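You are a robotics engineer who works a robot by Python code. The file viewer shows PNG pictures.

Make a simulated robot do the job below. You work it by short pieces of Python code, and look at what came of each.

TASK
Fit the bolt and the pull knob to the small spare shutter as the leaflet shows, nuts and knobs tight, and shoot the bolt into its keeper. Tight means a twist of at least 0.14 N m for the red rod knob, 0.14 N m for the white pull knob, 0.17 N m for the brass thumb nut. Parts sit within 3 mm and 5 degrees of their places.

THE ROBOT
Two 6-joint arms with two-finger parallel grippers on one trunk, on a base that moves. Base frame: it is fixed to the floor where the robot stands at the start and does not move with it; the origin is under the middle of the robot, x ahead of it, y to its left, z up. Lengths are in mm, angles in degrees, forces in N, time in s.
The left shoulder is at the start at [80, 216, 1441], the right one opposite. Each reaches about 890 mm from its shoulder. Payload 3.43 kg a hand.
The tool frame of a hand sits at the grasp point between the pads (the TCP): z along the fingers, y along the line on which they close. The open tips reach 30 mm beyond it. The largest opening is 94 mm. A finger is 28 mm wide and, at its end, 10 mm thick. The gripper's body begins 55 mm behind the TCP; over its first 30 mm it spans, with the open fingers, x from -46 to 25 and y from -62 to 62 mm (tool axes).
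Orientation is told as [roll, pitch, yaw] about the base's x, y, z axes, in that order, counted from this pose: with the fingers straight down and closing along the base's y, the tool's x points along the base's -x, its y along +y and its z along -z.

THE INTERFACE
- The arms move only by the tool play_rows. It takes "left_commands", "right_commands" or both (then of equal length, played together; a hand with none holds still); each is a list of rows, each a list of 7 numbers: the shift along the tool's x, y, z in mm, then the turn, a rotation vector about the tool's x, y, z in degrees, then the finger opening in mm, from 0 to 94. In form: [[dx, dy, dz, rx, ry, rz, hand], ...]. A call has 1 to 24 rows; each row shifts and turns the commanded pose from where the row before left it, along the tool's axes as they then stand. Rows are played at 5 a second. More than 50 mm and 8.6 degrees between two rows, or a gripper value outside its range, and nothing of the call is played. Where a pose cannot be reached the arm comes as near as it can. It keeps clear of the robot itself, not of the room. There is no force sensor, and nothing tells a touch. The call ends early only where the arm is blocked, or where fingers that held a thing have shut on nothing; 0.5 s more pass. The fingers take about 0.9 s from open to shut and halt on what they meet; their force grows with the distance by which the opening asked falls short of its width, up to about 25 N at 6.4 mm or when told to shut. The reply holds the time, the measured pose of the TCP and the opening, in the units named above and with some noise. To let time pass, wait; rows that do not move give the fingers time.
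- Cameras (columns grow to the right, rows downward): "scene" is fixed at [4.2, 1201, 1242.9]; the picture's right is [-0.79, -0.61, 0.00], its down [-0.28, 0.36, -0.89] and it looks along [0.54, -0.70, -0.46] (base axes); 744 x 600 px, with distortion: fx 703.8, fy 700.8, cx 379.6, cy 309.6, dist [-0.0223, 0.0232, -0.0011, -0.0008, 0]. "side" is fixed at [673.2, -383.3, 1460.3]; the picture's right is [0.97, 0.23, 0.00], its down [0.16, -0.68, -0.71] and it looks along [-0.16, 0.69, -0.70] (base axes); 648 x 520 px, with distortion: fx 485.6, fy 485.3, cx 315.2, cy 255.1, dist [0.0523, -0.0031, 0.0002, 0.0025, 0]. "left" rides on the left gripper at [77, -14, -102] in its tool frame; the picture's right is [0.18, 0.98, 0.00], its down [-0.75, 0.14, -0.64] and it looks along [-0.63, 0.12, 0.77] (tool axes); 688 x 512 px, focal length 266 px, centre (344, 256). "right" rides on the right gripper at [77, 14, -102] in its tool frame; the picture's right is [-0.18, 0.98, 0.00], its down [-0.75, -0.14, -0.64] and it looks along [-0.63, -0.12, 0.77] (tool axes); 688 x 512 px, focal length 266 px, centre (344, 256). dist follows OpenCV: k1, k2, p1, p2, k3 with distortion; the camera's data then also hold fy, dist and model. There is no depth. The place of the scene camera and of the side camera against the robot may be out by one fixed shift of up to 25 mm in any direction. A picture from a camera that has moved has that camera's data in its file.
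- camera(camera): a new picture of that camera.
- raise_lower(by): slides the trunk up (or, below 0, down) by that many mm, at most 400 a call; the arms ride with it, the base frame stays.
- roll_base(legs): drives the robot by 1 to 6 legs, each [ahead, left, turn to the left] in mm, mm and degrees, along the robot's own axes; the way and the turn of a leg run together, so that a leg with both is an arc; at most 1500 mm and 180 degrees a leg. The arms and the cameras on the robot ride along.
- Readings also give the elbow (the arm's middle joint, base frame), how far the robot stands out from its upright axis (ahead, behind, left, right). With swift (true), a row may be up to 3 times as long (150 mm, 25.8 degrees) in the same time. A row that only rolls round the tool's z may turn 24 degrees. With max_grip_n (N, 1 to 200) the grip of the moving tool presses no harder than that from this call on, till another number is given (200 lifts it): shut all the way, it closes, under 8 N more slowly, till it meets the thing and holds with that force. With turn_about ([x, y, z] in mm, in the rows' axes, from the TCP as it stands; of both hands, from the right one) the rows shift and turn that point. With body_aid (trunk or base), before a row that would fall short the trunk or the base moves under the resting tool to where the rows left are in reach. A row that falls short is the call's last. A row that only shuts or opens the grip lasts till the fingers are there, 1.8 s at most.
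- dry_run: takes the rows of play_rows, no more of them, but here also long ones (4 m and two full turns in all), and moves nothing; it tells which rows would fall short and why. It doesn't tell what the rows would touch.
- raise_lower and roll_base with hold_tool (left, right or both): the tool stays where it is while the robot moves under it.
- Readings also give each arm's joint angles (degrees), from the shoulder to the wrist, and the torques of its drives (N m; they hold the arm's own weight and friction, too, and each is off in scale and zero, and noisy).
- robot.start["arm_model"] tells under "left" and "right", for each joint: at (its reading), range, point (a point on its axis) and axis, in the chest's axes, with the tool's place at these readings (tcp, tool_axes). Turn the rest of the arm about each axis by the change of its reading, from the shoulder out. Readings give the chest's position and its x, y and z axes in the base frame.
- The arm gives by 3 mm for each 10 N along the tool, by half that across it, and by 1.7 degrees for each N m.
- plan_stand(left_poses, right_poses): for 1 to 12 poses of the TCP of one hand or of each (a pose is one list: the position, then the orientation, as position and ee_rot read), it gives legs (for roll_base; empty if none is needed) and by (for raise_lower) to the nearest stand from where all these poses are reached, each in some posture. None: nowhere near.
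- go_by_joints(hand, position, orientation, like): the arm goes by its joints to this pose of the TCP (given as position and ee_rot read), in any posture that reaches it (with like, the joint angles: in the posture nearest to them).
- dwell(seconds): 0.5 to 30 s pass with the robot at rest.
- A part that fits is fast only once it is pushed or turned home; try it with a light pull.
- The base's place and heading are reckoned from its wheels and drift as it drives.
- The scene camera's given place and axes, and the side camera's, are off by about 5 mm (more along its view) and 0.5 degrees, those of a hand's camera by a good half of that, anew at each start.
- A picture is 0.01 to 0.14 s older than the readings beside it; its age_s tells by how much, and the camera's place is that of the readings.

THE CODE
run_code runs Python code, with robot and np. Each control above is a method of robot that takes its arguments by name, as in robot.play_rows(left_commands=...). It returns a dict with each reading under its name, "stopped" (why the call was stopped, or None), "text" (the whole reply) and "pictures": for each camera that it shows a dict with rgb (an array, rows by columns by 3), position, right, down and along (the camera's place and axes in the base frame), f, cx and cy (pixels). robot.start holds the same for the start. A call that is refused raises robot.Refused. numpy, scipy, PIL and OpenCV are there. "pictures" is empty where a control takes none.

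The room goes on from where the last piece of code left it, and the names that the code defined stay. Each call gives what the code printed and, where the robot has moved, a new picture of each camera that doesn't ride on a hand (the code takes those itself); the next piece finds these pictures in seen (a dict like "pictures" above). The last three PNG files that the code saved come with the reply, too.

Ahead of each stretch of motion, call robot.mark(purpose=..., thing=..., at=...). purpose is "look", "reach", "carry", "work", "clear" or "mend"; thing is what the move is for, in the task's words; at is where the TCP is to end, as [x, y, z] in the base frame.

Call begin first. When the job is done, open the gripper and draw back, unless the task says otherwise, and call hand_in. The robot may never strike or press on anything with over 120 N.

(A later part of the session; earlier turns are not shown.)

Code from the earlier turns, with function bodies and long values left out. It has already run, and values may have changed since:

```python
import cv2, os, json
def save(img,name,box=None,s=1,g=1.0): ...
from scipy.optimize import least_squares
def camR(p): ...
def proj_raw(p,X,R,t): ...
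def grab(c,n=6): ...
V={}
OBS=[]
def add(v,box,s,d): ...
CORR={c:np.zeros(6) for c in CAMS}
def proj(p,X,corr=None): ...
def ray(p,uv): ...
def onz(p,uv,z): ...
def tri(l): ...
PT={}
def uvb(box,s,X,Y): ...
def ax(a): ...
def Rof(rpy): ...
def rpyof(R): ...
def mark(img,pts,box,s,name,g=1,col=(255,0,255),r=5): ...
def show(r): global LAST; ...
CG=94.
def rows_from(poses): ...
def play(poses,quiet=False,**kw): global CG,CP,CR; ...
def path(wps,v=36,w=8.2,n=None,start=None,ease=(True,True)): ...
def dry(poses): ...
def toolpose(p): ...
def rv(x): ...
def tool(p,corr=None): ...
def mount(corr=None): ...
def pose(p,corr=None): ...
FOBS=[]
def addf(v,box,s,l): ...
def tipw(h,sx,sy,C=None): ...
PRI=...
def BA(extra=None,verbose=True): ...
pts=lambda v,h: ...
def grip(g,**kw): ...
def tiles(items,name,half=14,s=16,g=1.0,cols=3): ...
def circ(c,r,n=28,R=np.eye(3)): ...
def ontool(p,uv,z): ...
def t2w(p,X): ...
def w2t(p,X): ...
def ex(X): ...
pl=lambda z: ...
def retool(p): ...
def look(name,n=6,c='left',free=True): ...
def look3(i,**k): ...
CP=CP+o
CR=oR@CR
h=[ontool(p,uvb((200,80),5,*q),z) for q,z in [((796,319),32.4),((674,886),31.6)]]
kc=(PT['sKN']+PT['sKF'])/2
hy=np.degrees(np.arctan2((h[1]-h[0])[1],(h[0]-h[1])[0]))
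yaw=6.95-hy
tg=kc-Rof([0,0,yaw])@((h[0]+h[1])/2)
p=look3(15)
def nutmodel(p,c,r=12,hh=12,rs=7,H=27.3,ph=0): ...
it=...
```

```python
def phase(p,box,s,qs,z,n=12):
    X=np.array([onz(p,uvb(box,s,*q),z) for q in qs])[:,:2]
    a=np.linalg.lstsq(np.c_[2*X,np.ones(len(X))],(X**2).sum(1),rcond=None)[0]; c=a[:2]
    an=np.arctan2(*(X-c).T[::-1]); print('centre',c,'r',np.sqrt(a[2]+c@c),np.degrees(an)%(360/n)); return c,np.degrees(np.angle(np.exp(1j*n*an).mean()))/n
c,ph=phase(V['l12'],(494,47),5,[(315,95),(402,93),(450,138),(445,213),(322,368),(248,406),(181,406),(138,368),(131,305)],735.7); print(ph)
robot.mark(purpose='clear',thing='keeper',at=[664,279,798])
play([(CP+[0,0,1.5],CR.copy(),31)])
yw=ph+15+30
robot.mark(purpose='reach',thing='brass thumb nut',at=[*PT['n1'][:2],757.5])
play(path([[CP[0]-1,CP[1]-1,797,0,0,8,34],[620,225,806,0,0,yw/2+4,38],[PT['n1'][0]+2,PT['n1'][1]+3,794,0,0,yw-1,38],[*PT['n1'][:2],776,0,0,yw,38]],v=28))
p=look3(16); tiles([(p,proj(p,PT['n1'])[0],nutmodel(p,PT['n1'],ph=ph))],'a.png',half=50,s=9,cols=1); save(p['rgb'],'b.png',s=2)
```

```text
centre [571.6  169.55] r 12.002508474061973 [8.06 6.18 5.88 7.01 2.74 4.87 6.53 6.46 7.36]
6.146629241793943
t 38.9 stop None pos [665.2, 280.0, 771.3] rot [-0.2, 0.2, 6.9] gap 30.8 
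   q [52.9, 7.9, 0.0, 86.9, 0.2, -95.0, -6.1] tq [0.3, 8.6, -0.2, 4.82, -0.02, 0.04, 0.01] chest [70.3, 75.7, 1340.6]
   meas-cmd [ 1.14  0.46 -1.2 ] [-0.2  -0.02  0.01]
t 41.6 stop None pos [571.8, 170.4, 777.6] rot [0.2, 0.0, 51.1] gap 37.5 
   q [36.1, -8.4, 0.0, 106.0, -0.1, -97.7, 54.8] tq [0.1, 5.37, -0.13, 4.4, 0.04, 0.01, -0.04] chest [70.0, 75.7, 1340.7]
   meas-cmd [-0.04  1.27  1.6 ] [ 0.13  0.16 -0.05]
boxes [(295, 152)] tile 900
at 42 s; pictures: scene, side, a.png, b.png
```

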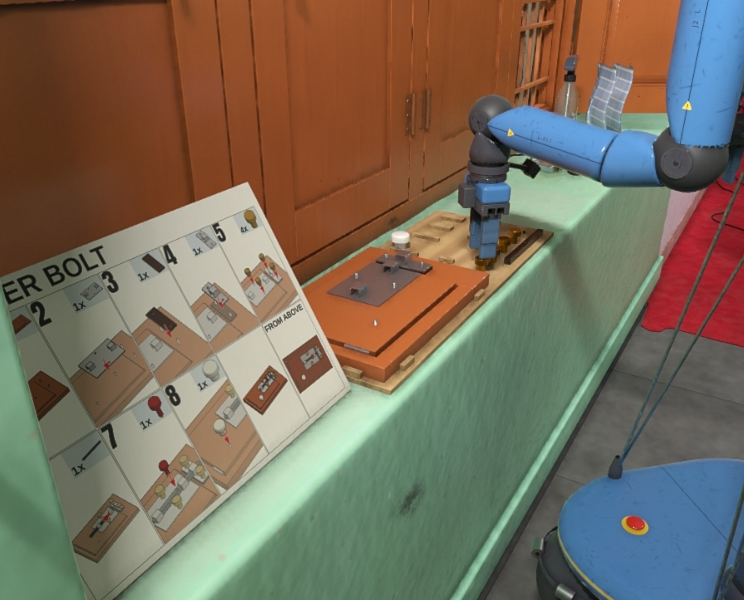

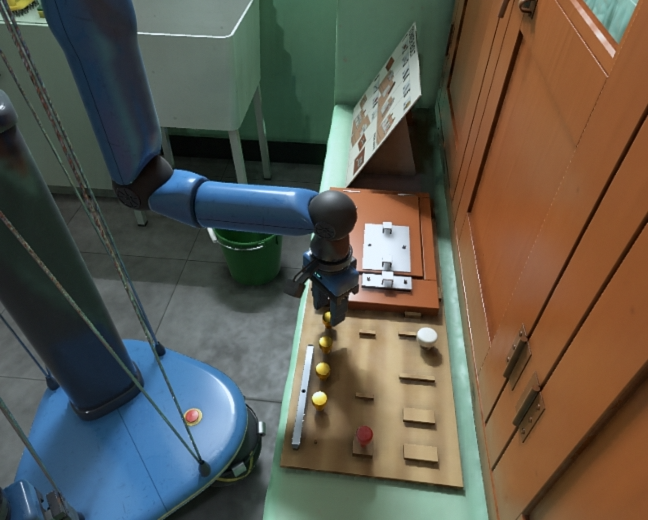

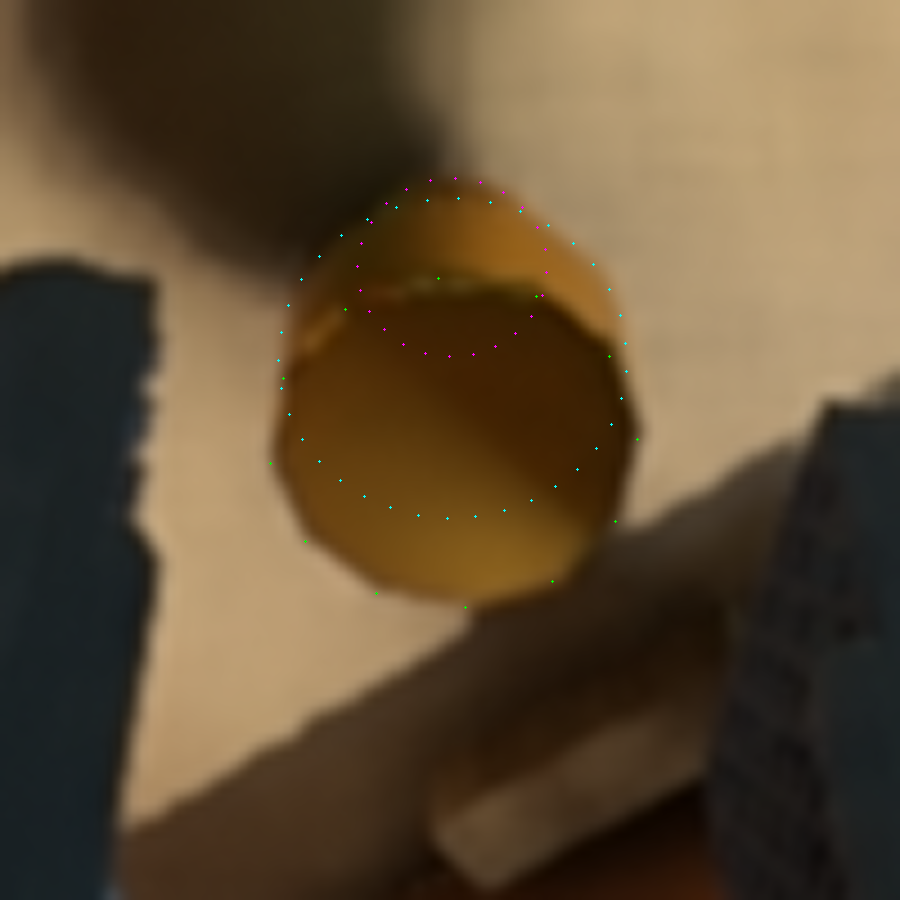

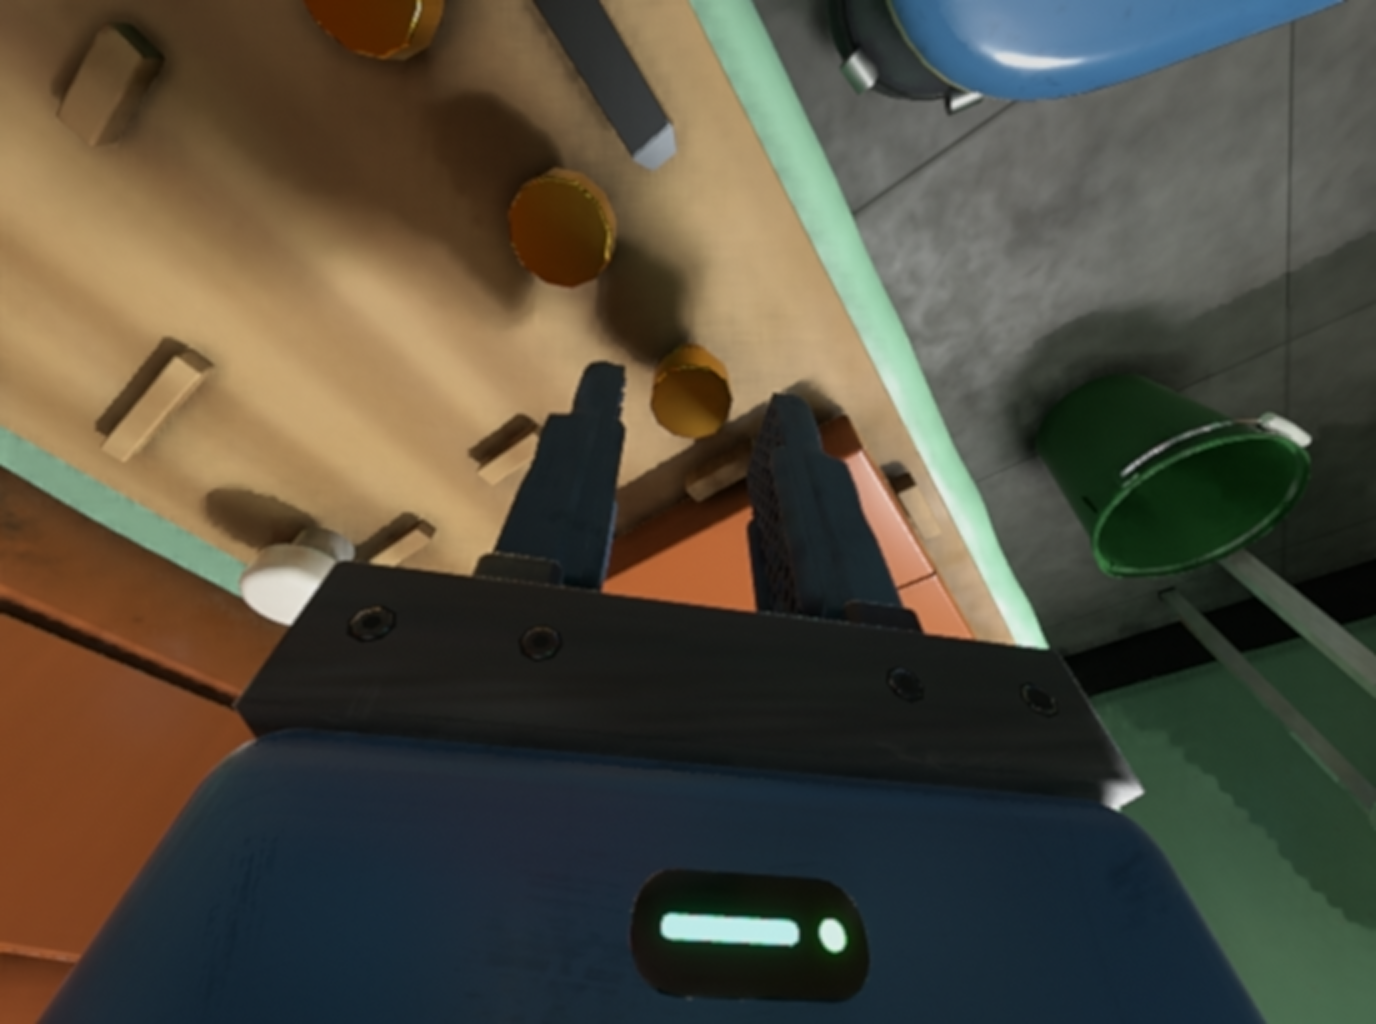

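```python
c,ph=phase(p,(295,152),9,[(437,277),(537,296),(611,354),(638,436),(614,519),(552,580),(466,605),(378,592),(308,539),(272,460)],735.7)
d=c-tool(p)[1][:2]; print(d)
ps=path([[CP[0]+d[0],CP[1]+d[1],757.0,0,0,yw,31]],v=7); play(ps+[(ps[-1][0],ps[-1][1],0)],max_grip_n=12)
p=look3(17); nt=np.array([0,0,21.6])
tiles([(p,proj(p,t2w(p,nt))[0],nutmodel(p,t2w(p,nt),ph=ph))],'a.png',half=50,s=9,cols=1,g=.7);
```

```text
centre [571.73 169.15] r 11.958094662489755 [7.08 6.16 6.09 6.5  5.93 5.79 5.9  6.46 6.37 5.64]
[-0.04 -0.39]
t 44.1 stop None pos [571.2, 170.0, 758.8] rot [0.2, 0.0, 51.1] gap 23.5 
   q [36.0, -8.3, 0.0, 102.4, -0.2, -94.3, 54.9] tq [-0.59, 3.53, -0.16, 3.97, 0.34, -0.1, 0.0] chest [69.9, 75.7, 1340.7]
   meas-cmd [-0.6   1.27  1.8 ] [ 0.13  0.16 -0.05]
boxes [(295, 170)] tile 900
at 44 s; pictures: scene, side, a.png
```

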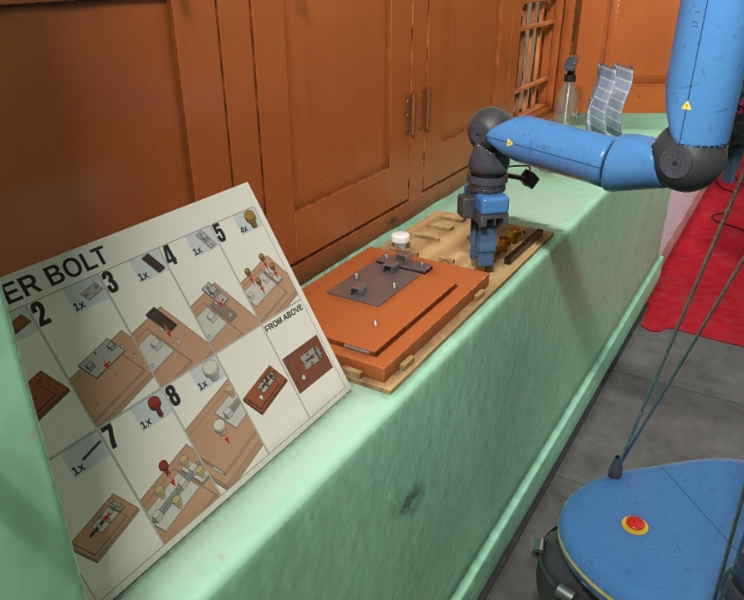

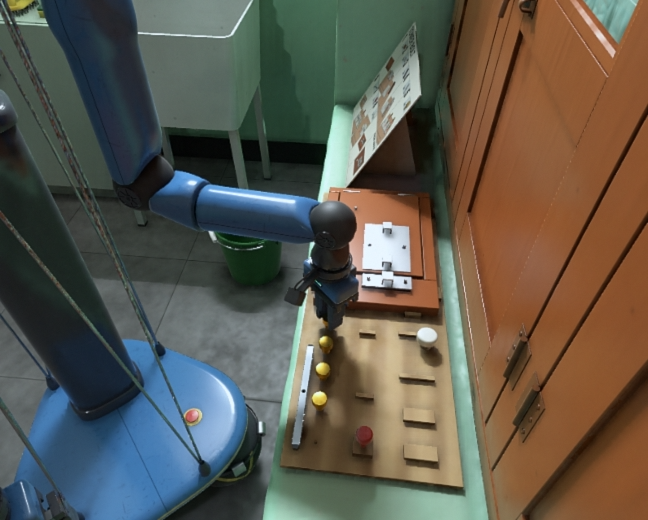

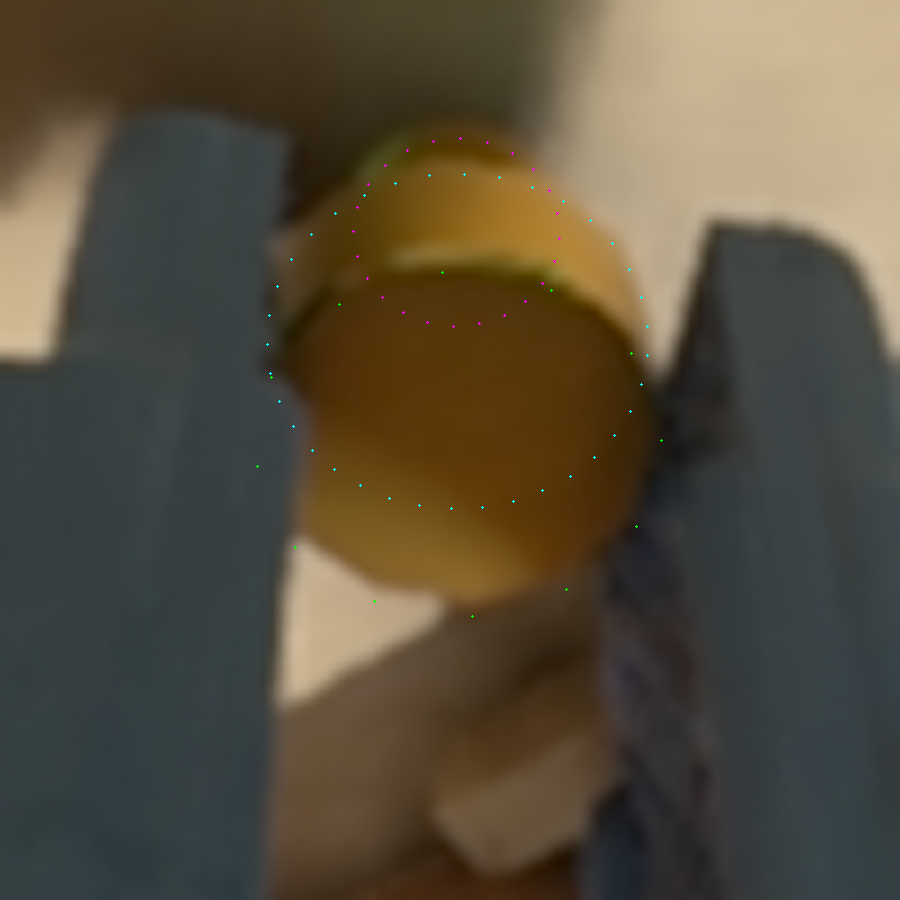

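```python
s_=PT['sPN']
robot.mark(purpose='carry',thing='brass thumb nut',at=[s_[0],s_[1],797])
ps=path([[CP[0],CP[1],778,0,0,yw+3,0],[580,205,818,0,0,yw+35,0],[s_[0]-3,s_[1]-12,826,0,0,178,0],[s_[0],s_[1],813,0,0,190,0]],v=30); dry(ps)
play(ps)
p=look3(18); nt=np.array([0.5,0,22.7]); ph1=ph-yw
def nutheld(p,v,nt,ph1,**k): return nutmodel(V[v],t2w(p,nt),ph=ph1+rpyof(tool(p)[0])[2],**k)
def stud(v,k,zb=741): return [np.r_[proj(V[v],circ(PT[k],2.3,16)),proj(V[v],circ(np.r_[PT[k][:2],zb],3,16))]]
tiles([(p,proj(p,t2w(p,nt+[0,0,20]))[0],nutheld(p,'l18',nt,ph1)+stud('l18','sPN'))],'a.png',half=50,s=9,cols=1,g=.8)
tiles([(V[v],proj(V[v],t2w(p,nt+[0,0,25]))[0],nutheld(p,v,nt,ph1)+stud(v,'sPN')) for v in('s18','c18')],'b.png',half=24,s=14,cols=2,g=.8); save(p['rgb'],'c.png',s=2)
```

```text
23 every row is in reach
t 49.2 stop None pos [616.6, 371.0, 812.8] rot [0.1, -0.1, -169.9] gap 23.5 
   q [67.4, 5.9, 0.0, 96.7, 0.0, -102.8, 162.5] tq [-0.22, 8.22, -0.24, 4.83, -0.07, -0.06, 0.03] chest [70.2, 75.8, 1340.7]
   meas-cmd [ 0.34  0.71 -0.2 ] [-0.12  0.08  0.1 ]
boxes [(295, 150)] tile 900
boxes [(347, 213), (370, 249)] tile 672
at 49 s; pictures: scene, side, a.png, b.png, c.png
```

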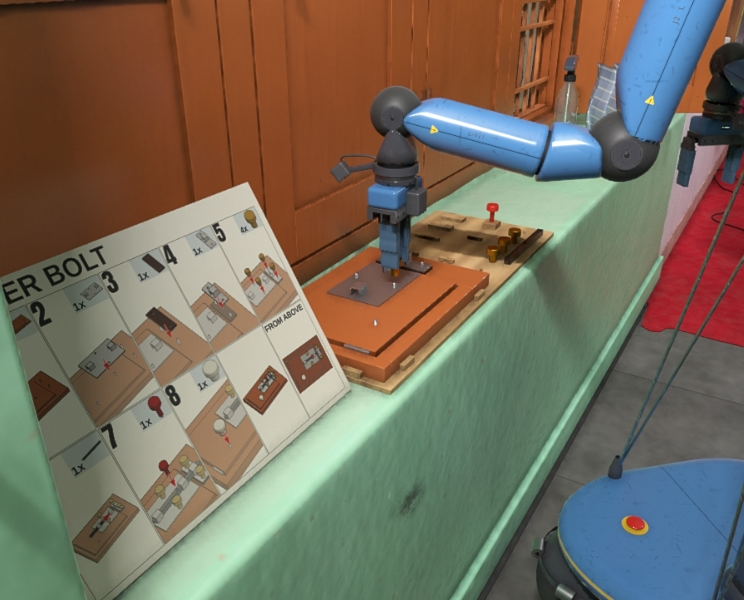

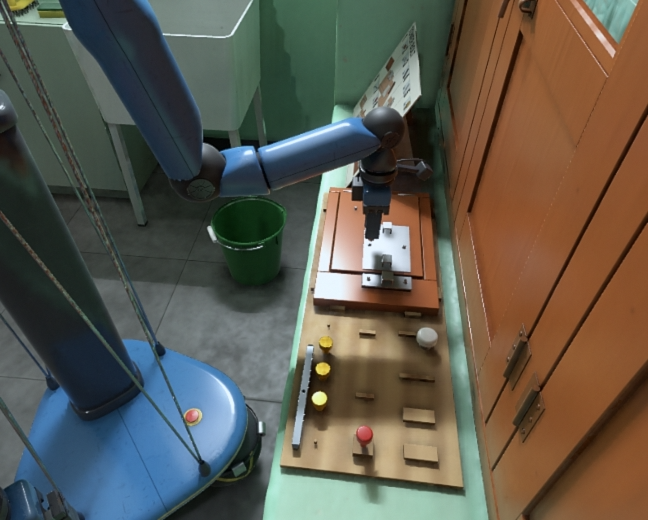

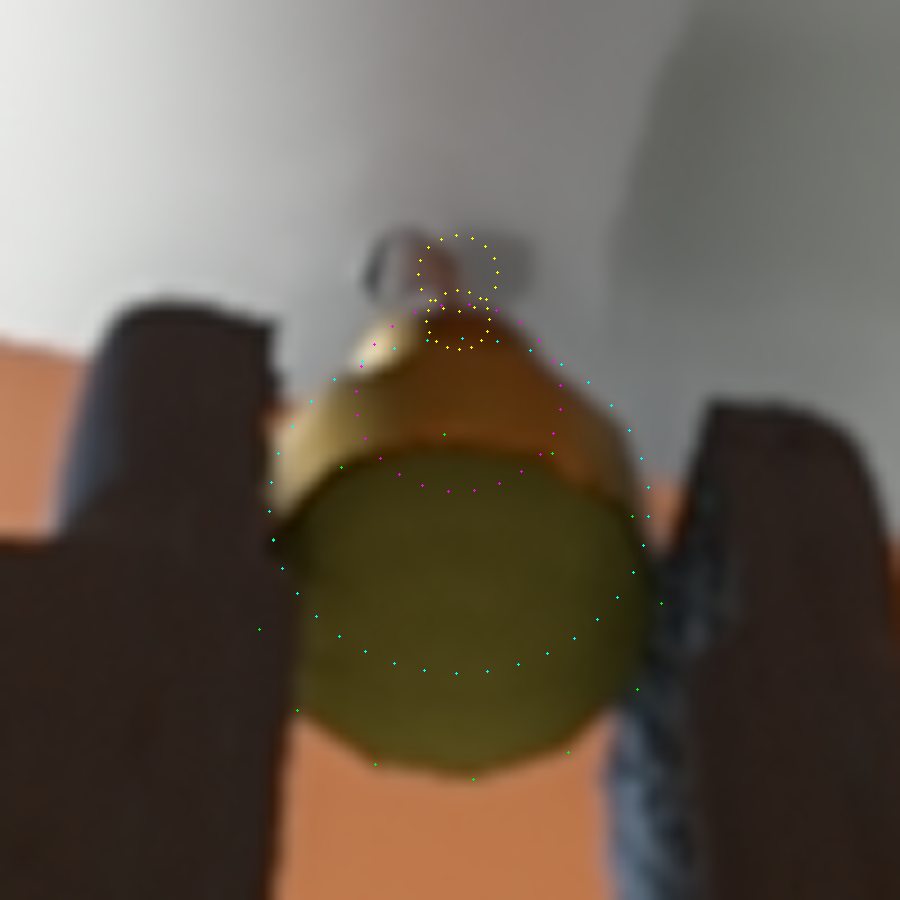

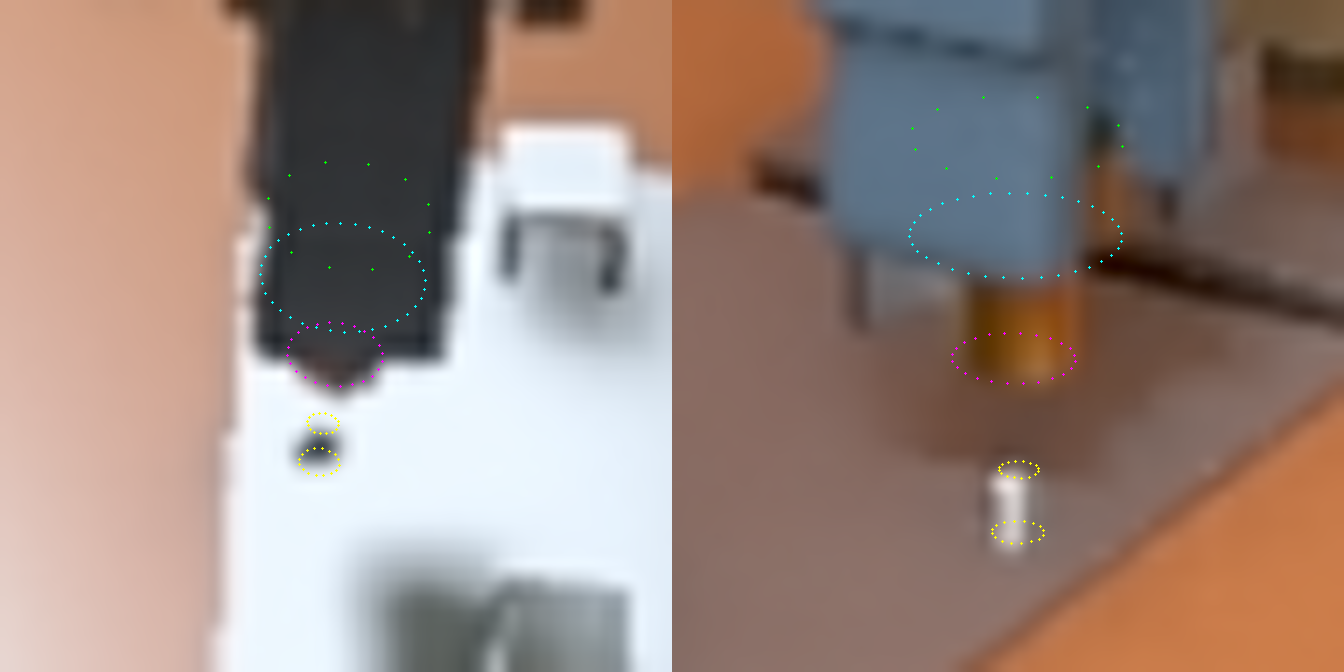

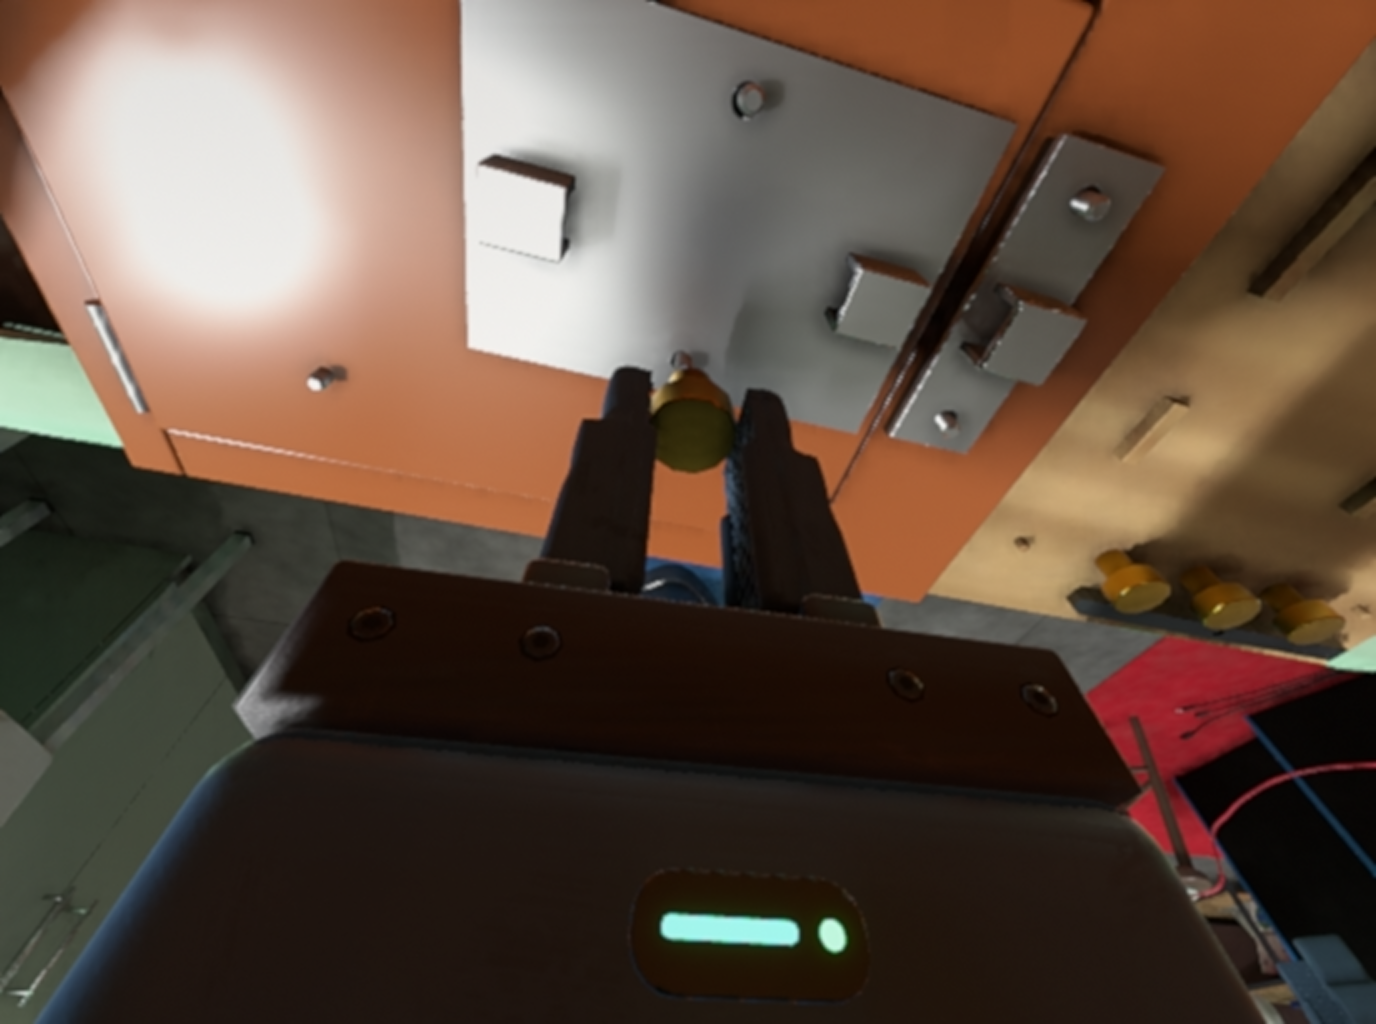

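```python
def shift(a,b,c,h=9):
    x,y=int(round(c[0])),int(round(c[1]))
    f=lambda p:cv2.GaussianBlur(np.log(p['rgb'].astype(np.float32)+10).mean(2),(0,0),.7)
    A_,B_=f(a),f(b); T=A_[y-h:y+h+1,x-h:x+h+1]
    def r(q): 
        w=cv2.getRectSubPix(B_,(2*h+1,2*h+1),(x+q[0],y+q[1])); w=(w-w.mean())/w.std(); return (w-(T-T.mean())/T.std()).ravel()
    return least_squares(lambda q:r(q-1),[1.,1.],diff_step=.05).x-1
for cam,pre,ks in (('scene0','c',['fNP','lNP','sW','fNM','lNM']),('side0','s',['fNP','fNM','fFM','lNM','sW'])):
    for i in (5,8,10,11,12,14,15,16,18):
        print(pre,i,np.array([shift(V[cam],V[pre+str(i)],proj(V[cam],PT[k])[0],6) for k in ks]).ravel())
p=V['l18']
tiles([(p,proj(p,PT[k])[0],stud('l18',k)) for k in('sPN','sPF','sKN','sKF','sW')]+[(p,proj(p,PT[k])[0],[proj(p,PT[k])]) for k in('fNM','fNP','n2','n3')],'a.png',half=18,s=12,g=1);
```

```text
c 5 [-0.01 -0.03 -0.01  0.01  0.01  0.04  0.06  0.    0.03 -0.02]
c 8 [-0.02 -0.02 -0.    0.01 -0.04  0.04  0.13 -0.18 -0.   -0.02]
c 10 [-0.01 -0.03 -0.03  0.01  0.01  0.06  0.08  0.03  0.   -0.  ]
c 11 [-0.02 -0.01 -0.02  0.01  0.01  0.06  0.08  0.04  0.07 -0.06]
c 12 [-0.47  0.47 -0.37  0.36 -0.29  1.02 -0.16  0.17 -0.01  0.02]
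c 14 [-0.44  0.46 -0.39  0.36 -0.25  0.97 -0.16  0.21 -0.03  0.04]
c 15 [-0.48  0.45 -0.27  0.28 -0.26  1.02 -0.16  0.21 -0.06  0.06]
c 16 [-0.47  0.46 -0.38  0.37 -0.3   1.03 -0.48  2.65 -0.03  0.02]
c 18 [-0.45  0.44 -0.37  0.35 -0.28  0.98 -0.44  0.41 -0.07  0.1 ]
s 5 [ 9.45  3.76 -0.12  0.08 -0.01  0.04  0.01 -0.01  0.99  0.6 ]
s 8 [-0.   -0.    1.04  1.99  0.4   2.22  6.29 15.91 -0.05 -0.07]
s 10 [  9.   -12.55  -0.12   0.08   0.02   0.03   0.01  -0.01   0.07   1.92]
s 11 [ 5.27 -7.8  -0.12  0.07  0.02  0.02  0.01 -0.01  2.83 -2.97]
s 12 [ 0.01 -0.36 -0.07 -0.25 -0.13 -0.54  0.06 -0.43 -1.12  0.95]
s 14 [ 0.4   0.8  -0.07 -0.21 -0.1  -0.49  0.06 -0.43 -0.01  0.36]
s 15 [-5.84 -8.69 -0.07 -0.21 -0.1  -0.48  0.06 -0.43 -1.   -4.  ]
s 16 [  0.11  -0.96   1.53   2.99  -0.14  -0.51  -0.08   2.69 -14.85 -14.47]
s 18 [ 0.   -0.35 -0.05 -0.19 -0.23 -0.61  0.06 -0.43 -0.15  0.19]
boxes [(327, 167), (363, 34), (460, 198), (533, 88), (144, 174), (442, 281), (54, 214), (554, 279), (598, 288)] tile 432
at 49 s; pictures: a.png
```

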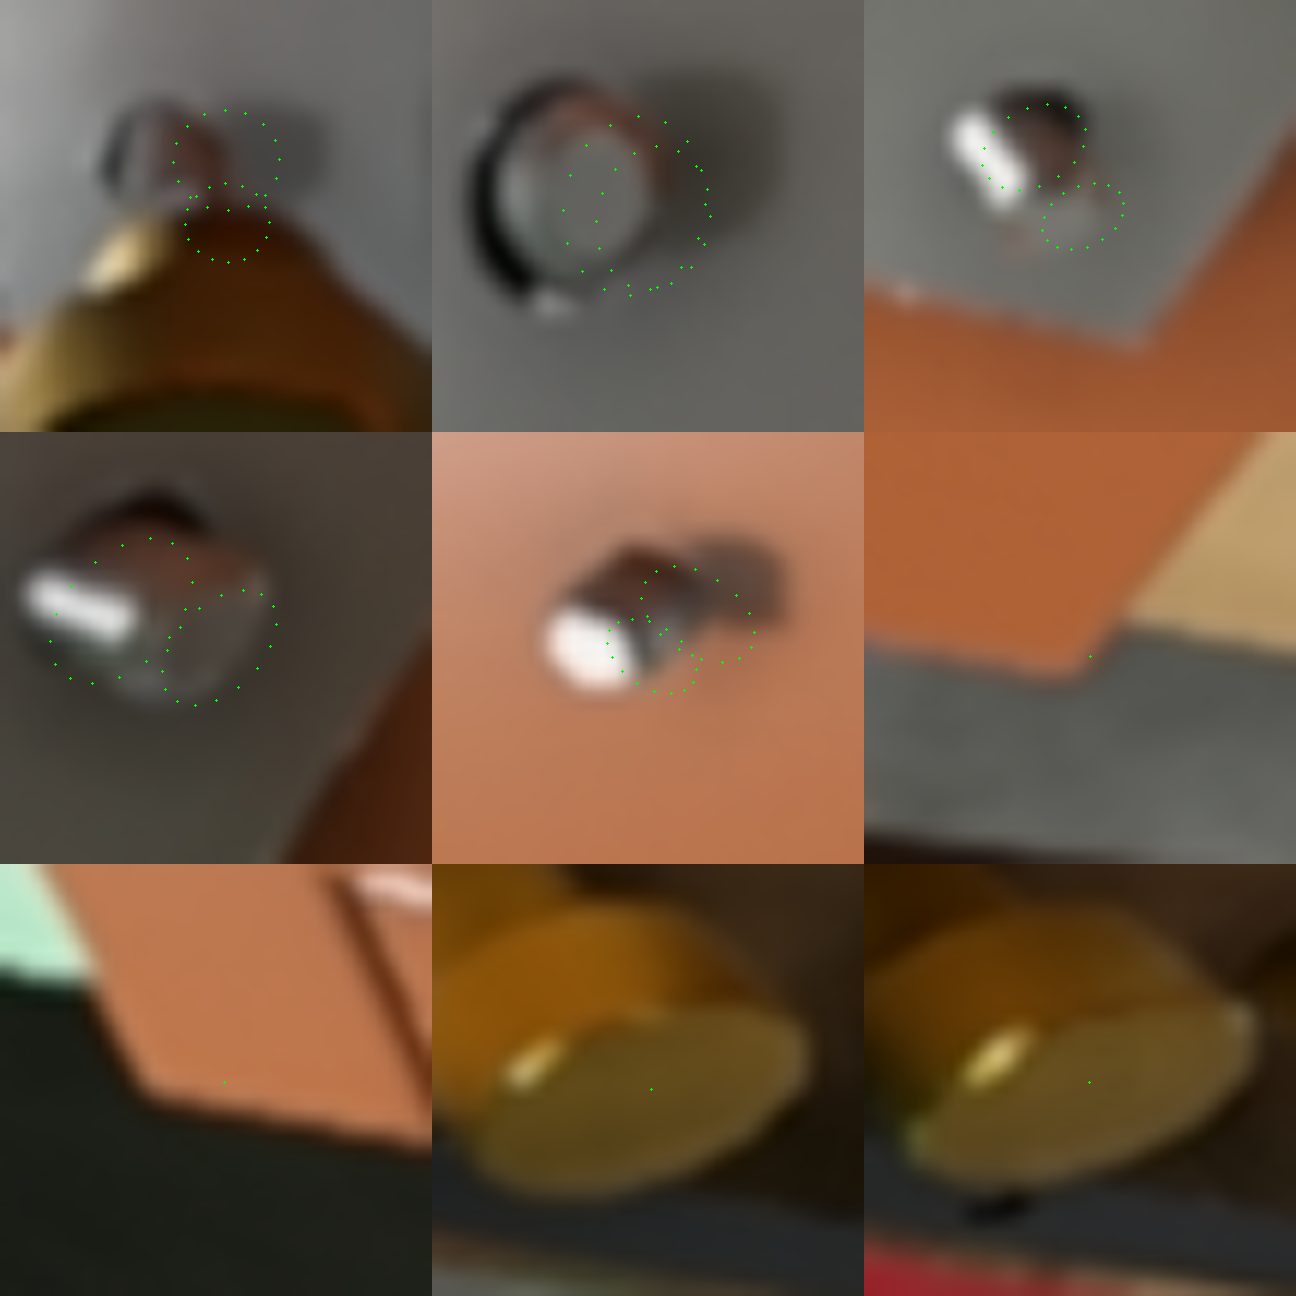

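```python
def mv(X,q): c=np.array([630,400,0]); return (X-c)@rv([0,0,q[2]]).T+c+[q[0],q[1],0]
ob=[('scene0','fNP',(-.45,.47)),('scene0','lNP',(-.36,.35)),('side0','fNP',(0,-.35)),('side0','fNM',(.05,-.3)),('side0','fFM',(-.13,-.54)),('side0','lNM',(.05,-.42))]
q2=least_squares(lambda q:np.concatenate([(proj(V[v],mv(PT[k],q))-proj(V[v],PT[k]))[0]-d for v,k,d in ob]),[0,0,0]); print(q2.x,q2.fun); q2=q2.x
OBS[:]=[(v,(k+'2' if v=='l12' and k in('sKN','PNM','PNP','fNM') else k),u) for v,k,u in OBS]
B=[(327,167),(363,34),(460,198),(533,88),(144,174),(442,281),(54,214),(554,279),(598,288)]
def addt(v,B,s,T,d,cols=3):
    for k,(X,Y) in d.items(): add(v,B[int(Y//T)*cols+int(X//T)],s,{k:(X%T,Y%T)})
addt('l18',B,12,432,dict(sPN2=(178,222),sPF2=(587,205),sKN2=(1058,222),sKF2=(205,645),sW2=(590,648),fNM2=(1078,684),fNP2=(148,1098),n2=(642,1101),n3=(1083,1093)))
addt('l14',[(345,129),0,0,0,0,0,(521,161),(456,256)],13,364,dict(sKN2=(200,155),sPN2=(236,928),sPF2=(597,935)))
add('l15',(200,80),5,dict(sKN2=(803,343),PNM2=(1139,236),KNP2=(996,219),KNM2=(652,150)))
add('l18',(0,0),2,dict(PNM2=(857,433),PNP2=(467,347),KNP2=(893,436),KNM2=(966,453)))
OBS.append(('l16','n1',proj(V['l16'],np.array([571.73,169.15,735.7]))[0]))
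add('l16',(0,0),2,dict(n2=(558,232)))
ex0=ex
def ex(X):
    r=ex0(X)
    for k in('sPN','sPF','sKN','sKF','sW','fNM','fNP'): r+=list((X[k+'2']-mv(X[k],q2))/np.array([.15,.15,.05]))
    return r
BA(ex,False)
for k in ['sKN2','sKF2','sPN2','sPF2','sW2','PNM2','PNP2','KNP2','KNM2','n1','n2','n3','n4']: print(k,PT[k])
p=V['l18']; print('stud in tool',w2t(p,PT['sPN2']))
for z in (22,23,24):
    X=np.array([ontool(p,uvb((295,150),9,*q),z) for q in [(375,765),(472,779),(568,752),(297,710),(447,441),(552,459),(345,472),(630,520)]])[:,:2]
    a=np.linalg.lstsq(np.c_[2*X,np.ones(len(X))],(X**2).sum(1),rcond=None)[0]; print(z,a[:2],np.sqrt(a[2]+a[:2]@a[:2]))
```

```text
[-0.21  1.15  0.  ] [ 0.06 -0.05 -0.03  0.04  0.01  0.07 -0.01 -0.16  0.06  0.05 -0.03  0.01]
Traceback (most recent call last):
  File "code33", line 20, in <module>
    BA(ex,False)
    ~~^^^^^^^^^^
  File "code12", line 61, in BA
    s=least_squares(f,x0,loss='soft_l1',f_scale=2,max_nfev=25)
  File "code12", line 59, in f
    if extra: r.append(np.array(extra({k:X[i] for k,i in idx.items()})))
                                ~~~~~^^^^^^^^^^^^^^^^^^^^^^^^^^^^^^^^^
  File "code33", line 18, in ex
    for k in('sPN','sPF','sKN','sKF','sW','fNM','fNP'): r+=list((X[k+'2']-mv(X[k],q2))/np.array([.15,.15,.05]))
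                                                                 ~^^^^^^^
KeyError: 'sKF2'
at 49 s; pictures: none, as the robot has not moved
```

```python
from scipy.sparse import lil_matrix
SH=('sPN','sPF','sKN','sKF','sW','fNM','fNP','fFM','lFP','lNM','lNP','lFM')
OBS[:]=[(v,k[:-1] if k[:-1] in SH and k[-1]=='2' else k,u) for v,k,u in OBS]
SHIFT=np.array([-.2,1.2,0])
for v in V:
    if v[0] in 'lsc' and v[1:].isdigit() and int(v[1:])>=12: V[v]['sh']=SHIFT.copy()
ex=ex0
def BA(extra=None,verbose=True,sig=(.5,.5,.5,.1,.1,.1)):
    seen_={}
    for v,k,u in OBS: seen_.setdefault(k,set()).add(v)
    names=sorted(k for k in seen_ if len(seen_[k])>1); idx={k:i for i,k in enumerate(names)}
    byv={}
    for v,k,u in OBS:
        if k in idx: byv.setdefault(v,[]).append((idx[k],u))
    pre={v:(np.array([i for i,u in l]),np.array([u for i,u in l]),np.array([(V[v].get('sh',np.zeros(3))-SHIFT)*(names[i] in SH) for i,u in l])) for v,l in byv.items()}
    hv=[v for v in byv if V[v]['cam']=='left']
    keys=list(PRI); off=np.cumsum([0]+[len(PRI[k]) for k in keys]); o2=off[-1]+6*len(hv)
    x0=np.concatenate([CORR[c] for c in keys]+[V[v]['d'] for v in hv]+[tri([(V[v],u) for v,kk,u in OBS if kk==k]) for k in names])
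    def f(x,det=False):
        C={c:x[off[i]:off[i+1]] for i,c in enumerate(keys)}; X=x[o2:].reshape(-1,3); r=[];D=[]
        for i,v in enumerate(hv):
            V[v]['d']=x[off[-1]+6*i:off[-1]+6*i+6].copy(); r.append(V[v]['d']/np.array(sig))
            if 'f' in C: V[v]['f']=266.4+C['f'][0]
        for v,(I,U,S_) in pre.items():
            e=proj(V[v],X[I]+S_,C)-U; r.append(e.ravel()/0.45)
            if det: D+=[(v,names[i],ee) for i,ee in zip(I,e)]
        for v,sx,sy,u in FOBS:
            e=proj(V[v],tipw(V[V[v].get('hand',v)],sx,sy,C),C)[0]-u; r.append(e/0.8); D.append((v,('F',sx,sy),e))
        if det: return D
        for c in keys: r.append(C[c]/np.array(PRI[c]))
        if extra: r.append(np.array(extra({k:X[i] for k,i in idx.items()})))
        return np.concatenate(r)
    s=least_squares(f,x0,loss='soft_l1',f_scale=2,max_nfev=15)
    sd=np.sqrt(np.diag(np.linalg.inv(s.jac.T@s.jac)))
    for i,c in enumerate(keys): CORR[c]=s.x[off[i]:off[i+1]].copy(); print(c,CORR[c],sd[off[i]:off[i+1]])
    for k in names: PT[k]=s.x[o2:].reshape(-1,3)[idx[k]]
    D=f(s.x,True)
    print('; '.join(f"{v} {V[v]['d']}" for v in hv))
    if verbose: print('; '.join(f'{k} {PT[k]}' for k in names))
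    print('cost',s.cost,'rms',np.sqrt(np.mean([e@e for v,k,e in D])),[(v,k,e) for v,k,e in D if np.linalg.norm(e)>1.1])
def fitc(X):
    X=np.array(X)[:,:2]; a=np.linalg.lstsq(np.c_[2*X,np.ones(len(X))],(X**2).sum(1),rcond=None)[0]; return a[:2],np.sqrt(a[2]+a[:2]@a[:2])
for fs in (3,0.01):
    PRI['f']=[fs]; CORR['f']=np.zeros(1)
    BA(ex,False)
    print([(k,PT[k]) for k in ['sKN','sKF','sPN','sPF','sW','PNM2','PNP2','KNP2','KNM2','n1','n2','n3','n4']])
    p=V['l18']; print('stud in tool',w2t(p,PT['sPN']))
    for z in (22,23,24): print(z,fitc([ontool(p,uvb((295,150),9,*q),z) for q in [(375,765),(472,779),(568,752),(297,710),(447,441),(552,459),(345,472),(630,520)]]))
```

```text
scene [ 10.93  -3.46 -16.85   0.16   0.27  -0.09] [2.49 1.84 2.33 0.09 0.1  0.11]
side [  8.47   1.88 -16.52   0.32  -0.23   0.22] [2.81 1.43 2.43 0.14 0.17 0.14]
left [-1.16 -0.56  2.16 -0.34 -0.07 -0.2 ] [0.4  0.23 0.69 0.08 0.06 0.06]
right [ 1.84  2.52  0.02 -0.35 -0.29 -0.55] [1.56 1.42 1.34 0.19 0.17 0.13]
base [-0.11 -1.07  0.  ] [1.03 1.27 0.11]
fing [ 0.63  1.46 -0.12] [0.18 0.35 0.49]
f [-0.26] [0.58]
left0 [-0.07 -0.11  0.63  0.01 -0.03 -0.02]; l2 [-0.2   0.16  0.09  0.06  0.01  0.03]; l1 [ 0.25 -0.24 -0.01 -0.   -0.05 -0.02]; l3 [-0.19  0.05  0.26 -0.09  0.06 -0.13]; l5 [ 0.01  0.48  0.05 -0.04 -0.01 -0.03]; l4 [ 0.24 -0.   -0.21 -0.   -0.01 -0.  ]; l6 [ 0.13  0.19  0.11 -0.1  -0.06  0.02]; l7 [-0.16  0.26  0.78 -0.09 -0.06 -0.  ]; l8 [-0.23  0.25 -0.06  0.01  0.    0.01]; l10 [-0.21 -0.27  0.4   0.11  0.    0.02]; l11 [-0.27  0.13  0.29  0.01 -0.01  0.01]; l12 [ 0.12 -0.32 -0.13  0.02  0.02  0.02]; l18 [ 0.12 -0.72 -1.3  -0.03 -0.04  0.04]; l14 [ 0.2   0.31 -0.57 -0.05  0.01 -0.01]; l15 [ 0.18 -0.42 -0.49 -0.02 -0.03  0.01]; l16 [-0.01  0.05 -0.12 -0.01 -0.    0.03]
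cost 199.66092896044938 rms 0.5599181369440747 [('side0', 'tNM', array([-0.52, -1.05])), ('scene0', 'khN', array([-1.42, -0.38])), ('scene0', 'kFM', array([-1.03, -0.74])), ('left0', 'sPN', array([-1.03,  1.2 ])), ('left0', 'sW', array([1.02, 0.65])), ('right0', 'kFP', array([ 1.26, -0.07])), ('l2', 'white', array([0.89, 0.89])), ('l1', 'lkNP', array([-1.1 , -0.18])), ('l10', 'lkFP', array([-0.18, -1.12])), ('l10', 'white', array([-0.11, -1.82])), ('l10', 'sPF', array([1.01, 1.13])), ('left0', ('F', -1, 1), array([-0.47,  1.46]))]
[('sKN', array([628.06, 275.09, 748.95])), ('sKF', array([698.88, 283.86, 748.97])), ('sPN', array([616.05, 371.88, 749.02])), ('sPF', array([686.92, 380.67, 748.91])), ('sW', array([565.77, 486.43, 745.75])), ('PNM2', array([612.35, 302.14, 740.47])), ('PNP2', array([594.54, 440.83, 740.4 ])), ('KNP2', array([615.13, 289.02, 740.49])), ('KNM2', array([619.13, 257.7 , 740.25])), ('n1', array([571.35, 168.94, 735.89])), ('n2', array([578.23, 114.13, 735.81])), ('n3', array([585.15,  60.23, 735.85])), ('n4', array([591.64,   5.7 , 735.83]))]
stud in tool [-0.2  -2.23 62.51]
22 (array([0.68, 0.04]), np.float64(11.748589980524914))
23 (array([0.06, 0.17]), np.float64(11.845651829093946))
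24 (array([-0.56,  0.29]), np.float64(11.942713677662974))
scene [ 10.61  -3.55 -16.62   0.15   0.26  -0.09] [2.39 1.83 2.27 0.09 0.09 0.11]
side [  8.49   1.95 -16.32   0.3   -0.23   0.22] [2.81 1.42 2.39 0.13 0.17 0.14]
left [-1.04 -0.59  2.04 -0.35 -0.07 -0.2 ] [0.31 0.22 0.64 0.08 0.06 0.06]
right [ 1.91  2.58 -0.   -0.36 -0.29 -0.55] [1.55 1.41 1.34 0.19 0.17 0.13]
base [-0.26 -1.1   0.  ] [0.97 1.27 0.11]
fing [ 0.64  1.47 -0.11] [0.17 0.35 0.49]
f [-0.] [0.01]
left0 [-0.08 -0.11  0.68  0.   -0.03 -0.03]; l2 [-0.23  0.19  0.11  0.06  0.01  0.03]; l1 [ 0.21 -0.21  0.04  0.   -0.04 -0.02]; l3 [-0.17  0.05  0.25 -0.09  0.06 -0.13]; l5 [ 0.    0.47  0.04 -0.04 -0.01 -0.03]; l4 [ 0.24 -0.01 -0.21 -0.   -0.01 -0.  ]; l6 [ 0.14  0.18  0.08 -0.1  -0.06  0.02]; l7 [-0.15  0.24  0.76 -0.09 -0.06 -0.  ]; l8 [-0.21  0.26 -0.07  0.01  0.    0.01]; l10 [-0.21 -0.28  0.38  0.11  0.    0.02]; l11 [-0.26  0.12  0.29  0.01 -0.01  0.01]; l12 [ 0.13 -0.31 -0.15  0.02  0.02  0.02]; l18 [ 0.12 -0.74 -1.29 -0.04 -0.04  0.05]; l14 [ 0.2   0.3  -0.58 -0.05  0.01 -0.01]; l15 [ 0.19 -0.42 -0.49 -0.02 -0.03  0.01]; l16 [-0.03  0.05 -0.13 -0.01 -0.    0.03]
cost 199.76516220645652 rms 0.5598076372253592 [('side0', 'tNM', array([-0.5 , -1.06])), ('scene0', 'khN', array([-1.42, -0.38])), ('scene0', 'kFM', array([-1.03, -0.73])), ('left0', 'sPN', array([-1.02,  1.21])), ('left0', 'sW', array([1.05, 0.65])), ('right0', 'kFP', array([ 1.27, -0.08])), ('l2', 'white', array([0.9 , 0.89])), ('l1', 'lkNP', array([-1.1 , -0.19])), ('l10', 'lkFP', array([-0.18, -1.12])), ('l10', 'white', array([-0.12, -1.83])), ('l10', 'sPF', array([1.02, 1.14])), ('left0', ('F', -1, 1), array([-0.47,  1.47]))]
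[('sKN', array([628.05, 275.07, 748.96])), ('sKF', array([698.89, 283.85, 748.97])), ('sPN', array([616.04, 371.85, 749.03])), ('sPF', array([686.92, 380.65, 748.92])), ('sW', array([565.75, 486.39, 745.76])), ('PNM2', array([612.34, 302.12, 740.47])), ('PNP2', array([594.53, 440.79, 740.39])), ('KNP2', array([615.12, 289.  , 740.5 ])), ('KNM2', array([619.12, 257.68, 740.25])), ('n1', array([571.33, 168.93, 735.88])), ('n2', array([578.22, 114.12, 735.79])), ('n3', array([585.13,  60.23, 735.84])), ('n4', array([591.65,   5.7 , 735.82]))]
stud in tool [-0.2  -2.23 62.5 ]
22 (array([0.68, 0.04]), np.float64(11.751611557752156))
23 (array([0.06, 0.16]), np.float64(11.848603245012066))
24 (array([-0.55,  0.28]), np.float64(11.945594932271975))
at 49 s; pictures: none, as the robot has not moved
```

```python
YAW=190.
def here(): return [*CP,*rpyof(CR)[:2],YAW,CG]
d=CR@np.array([-.3,-2.35,0])
robot.mark(purpose='work',thing='brass thumb nut',at=[CP[0]+d[0],CP[1]+d[1],791])
play(path([[CP[0]+d[0],CP[1]+d[1],805,0,0,190,0],[CP[0]+d[0],CP[1]+d[1],796.5,0,0,190,0]],v=4,start=here()))
p=look3(19,free=False); nt=np.array([.1,.15,23])
def nutpics(i,k,nt=nt,**kw):
    p=V['l%s'%i]
    tiles([(p,proj(p,t2w(p,nt+[0,0,20]))[0],nutheld(p,'l%s'%i,nt,15,**kw)+stud('l%s'%i,k))],'a.png',half=45,s=8,cols=1,g=.8)
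    tiles([(V[v],proj(V[v],PT[k]+[0,0,8])[0],nutheld(p,v,nt,15,**kw)[2:]+stud(v,k)) for v in('s%s'%i,'c%s'%i)],'b.png',half=20,s=14,cols=2,g=.8)
nutpics(19,'sPN')
```

```text
t 50.6 stop None pos [616.3, 373.6, 795.7] rot [0.2, -0.5, -170.0] gap 23.5 
   q [67.9, 5.9, 0.0, 93.7, 0.0, -100.0, 162.0] tq [0.21, 9.76, -0.24, 4.77, -0.24, 1.15, 0.06] chest [69.9, 75.4, 1340.7]
   meas-cmd [ 0.74  1.05 -0.8 ] [-0.28  0.46  0.  ]
boxes [(301, 155)] tile 720
boxes [(350, 220), (374, 258)] tile 560
at 51 s; pictures: scene, side, a.png, b.png
```

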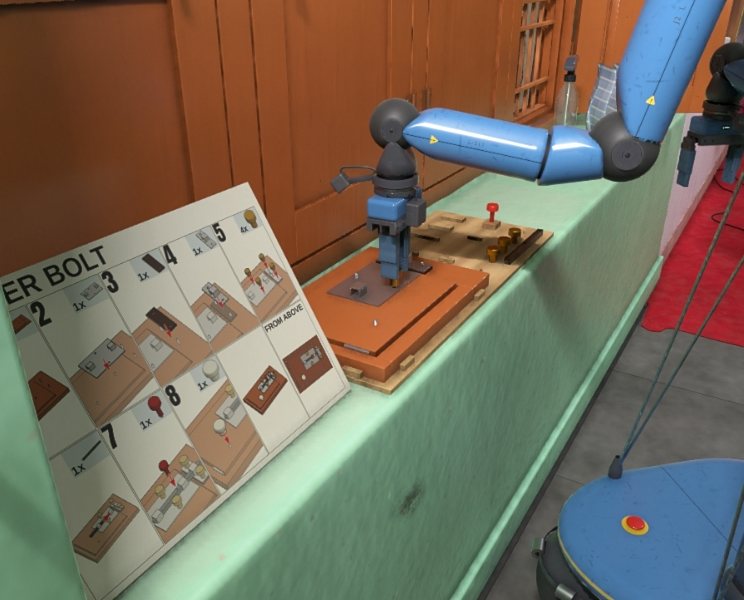

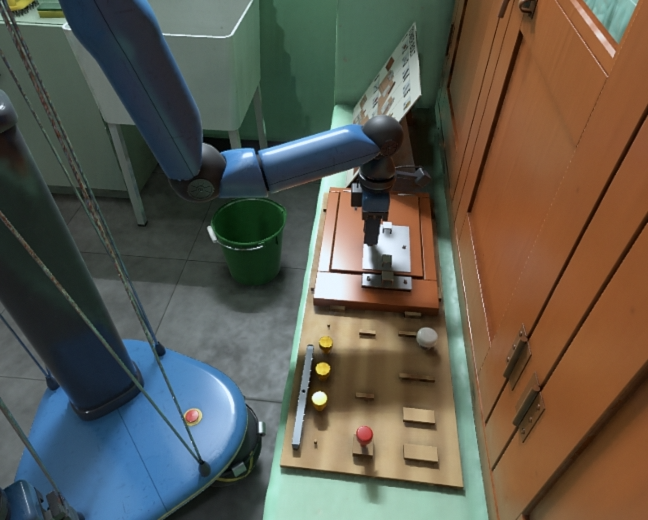

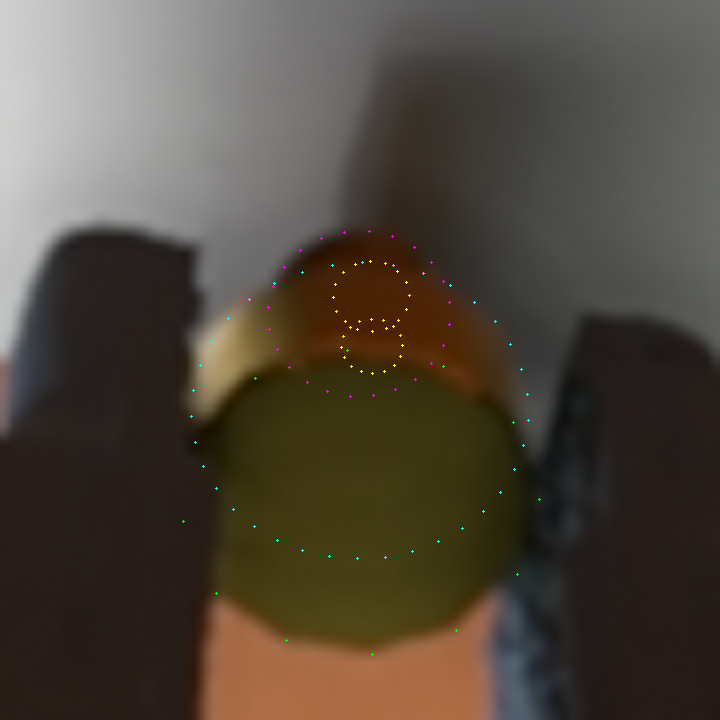

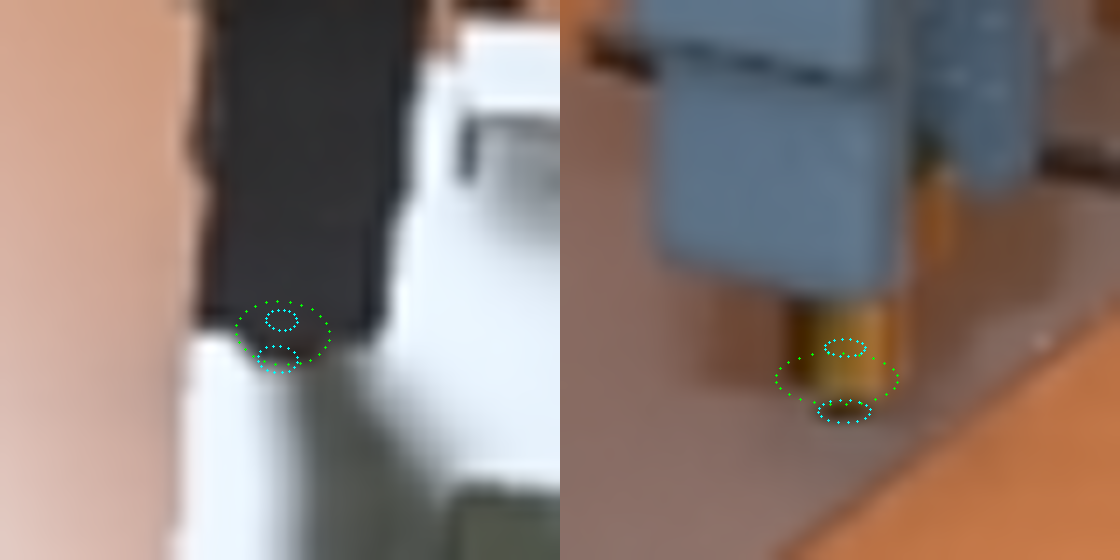

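```python
def roll(deg,g=None,step=23.5,dz=0):
    """clockwise (from above) for deg>0"""
    n=int(np.ceil(abs(deg)/step)); g=CG if g is None else g
    return [(CP+[0,0,dz*(i+1)/n],CR@rv([0,0,deg*(i+1)/n]),g) for i in range(n)]
def turn(deg,pre=None,g=None,step=23.5,**kw):
    global YAW
    ps=[]; g=CG if g is None else g; P0,R0_=CP.copy(),CR.copy(); rest=deg
    if pre is not None:
        a=8*np.sign(deg); P0=CP+np.array(pre); R0_=CR@rv([0,0,a]); ps.append((P0,R0_,g)); rest=deg-a
    n=int(np.ceil(abs(rest)/step)); ps+=[(P0.copy(),R0_@rv([0,0,rest*(i+1)/n]),g) for i in range(n)]
    r=play(ps,**kw); YAW-=deg; return r
turn(160,pre=[-.7,-.4,-1.5])
p=look3(20,free=False); nutpics(20,'sPN')
```

```text
t 52.7 stop None pos [616.7, 373.7, 795.3] rot [-0.1, -0.4, 29.6] gap 23.5 
   q [67.8, 5.4, 0.0, 94.2, 0.1, -99.2, 1.7] tq [-0.14, 5.64, -0.1, 3.66, 0.11, -0.95, -0.05] chest [70.5, 75.5, 1339.9]
   meas-cmd [1.84 1.55 0.3 ] [ 0.11 -0.4  -0.4 ]
boxes [(301, 155)] tile 720
boxes [(350, 220), (374, 258)] tile 560
at 53 s; pictures: scene, side, a.png, b.png
```

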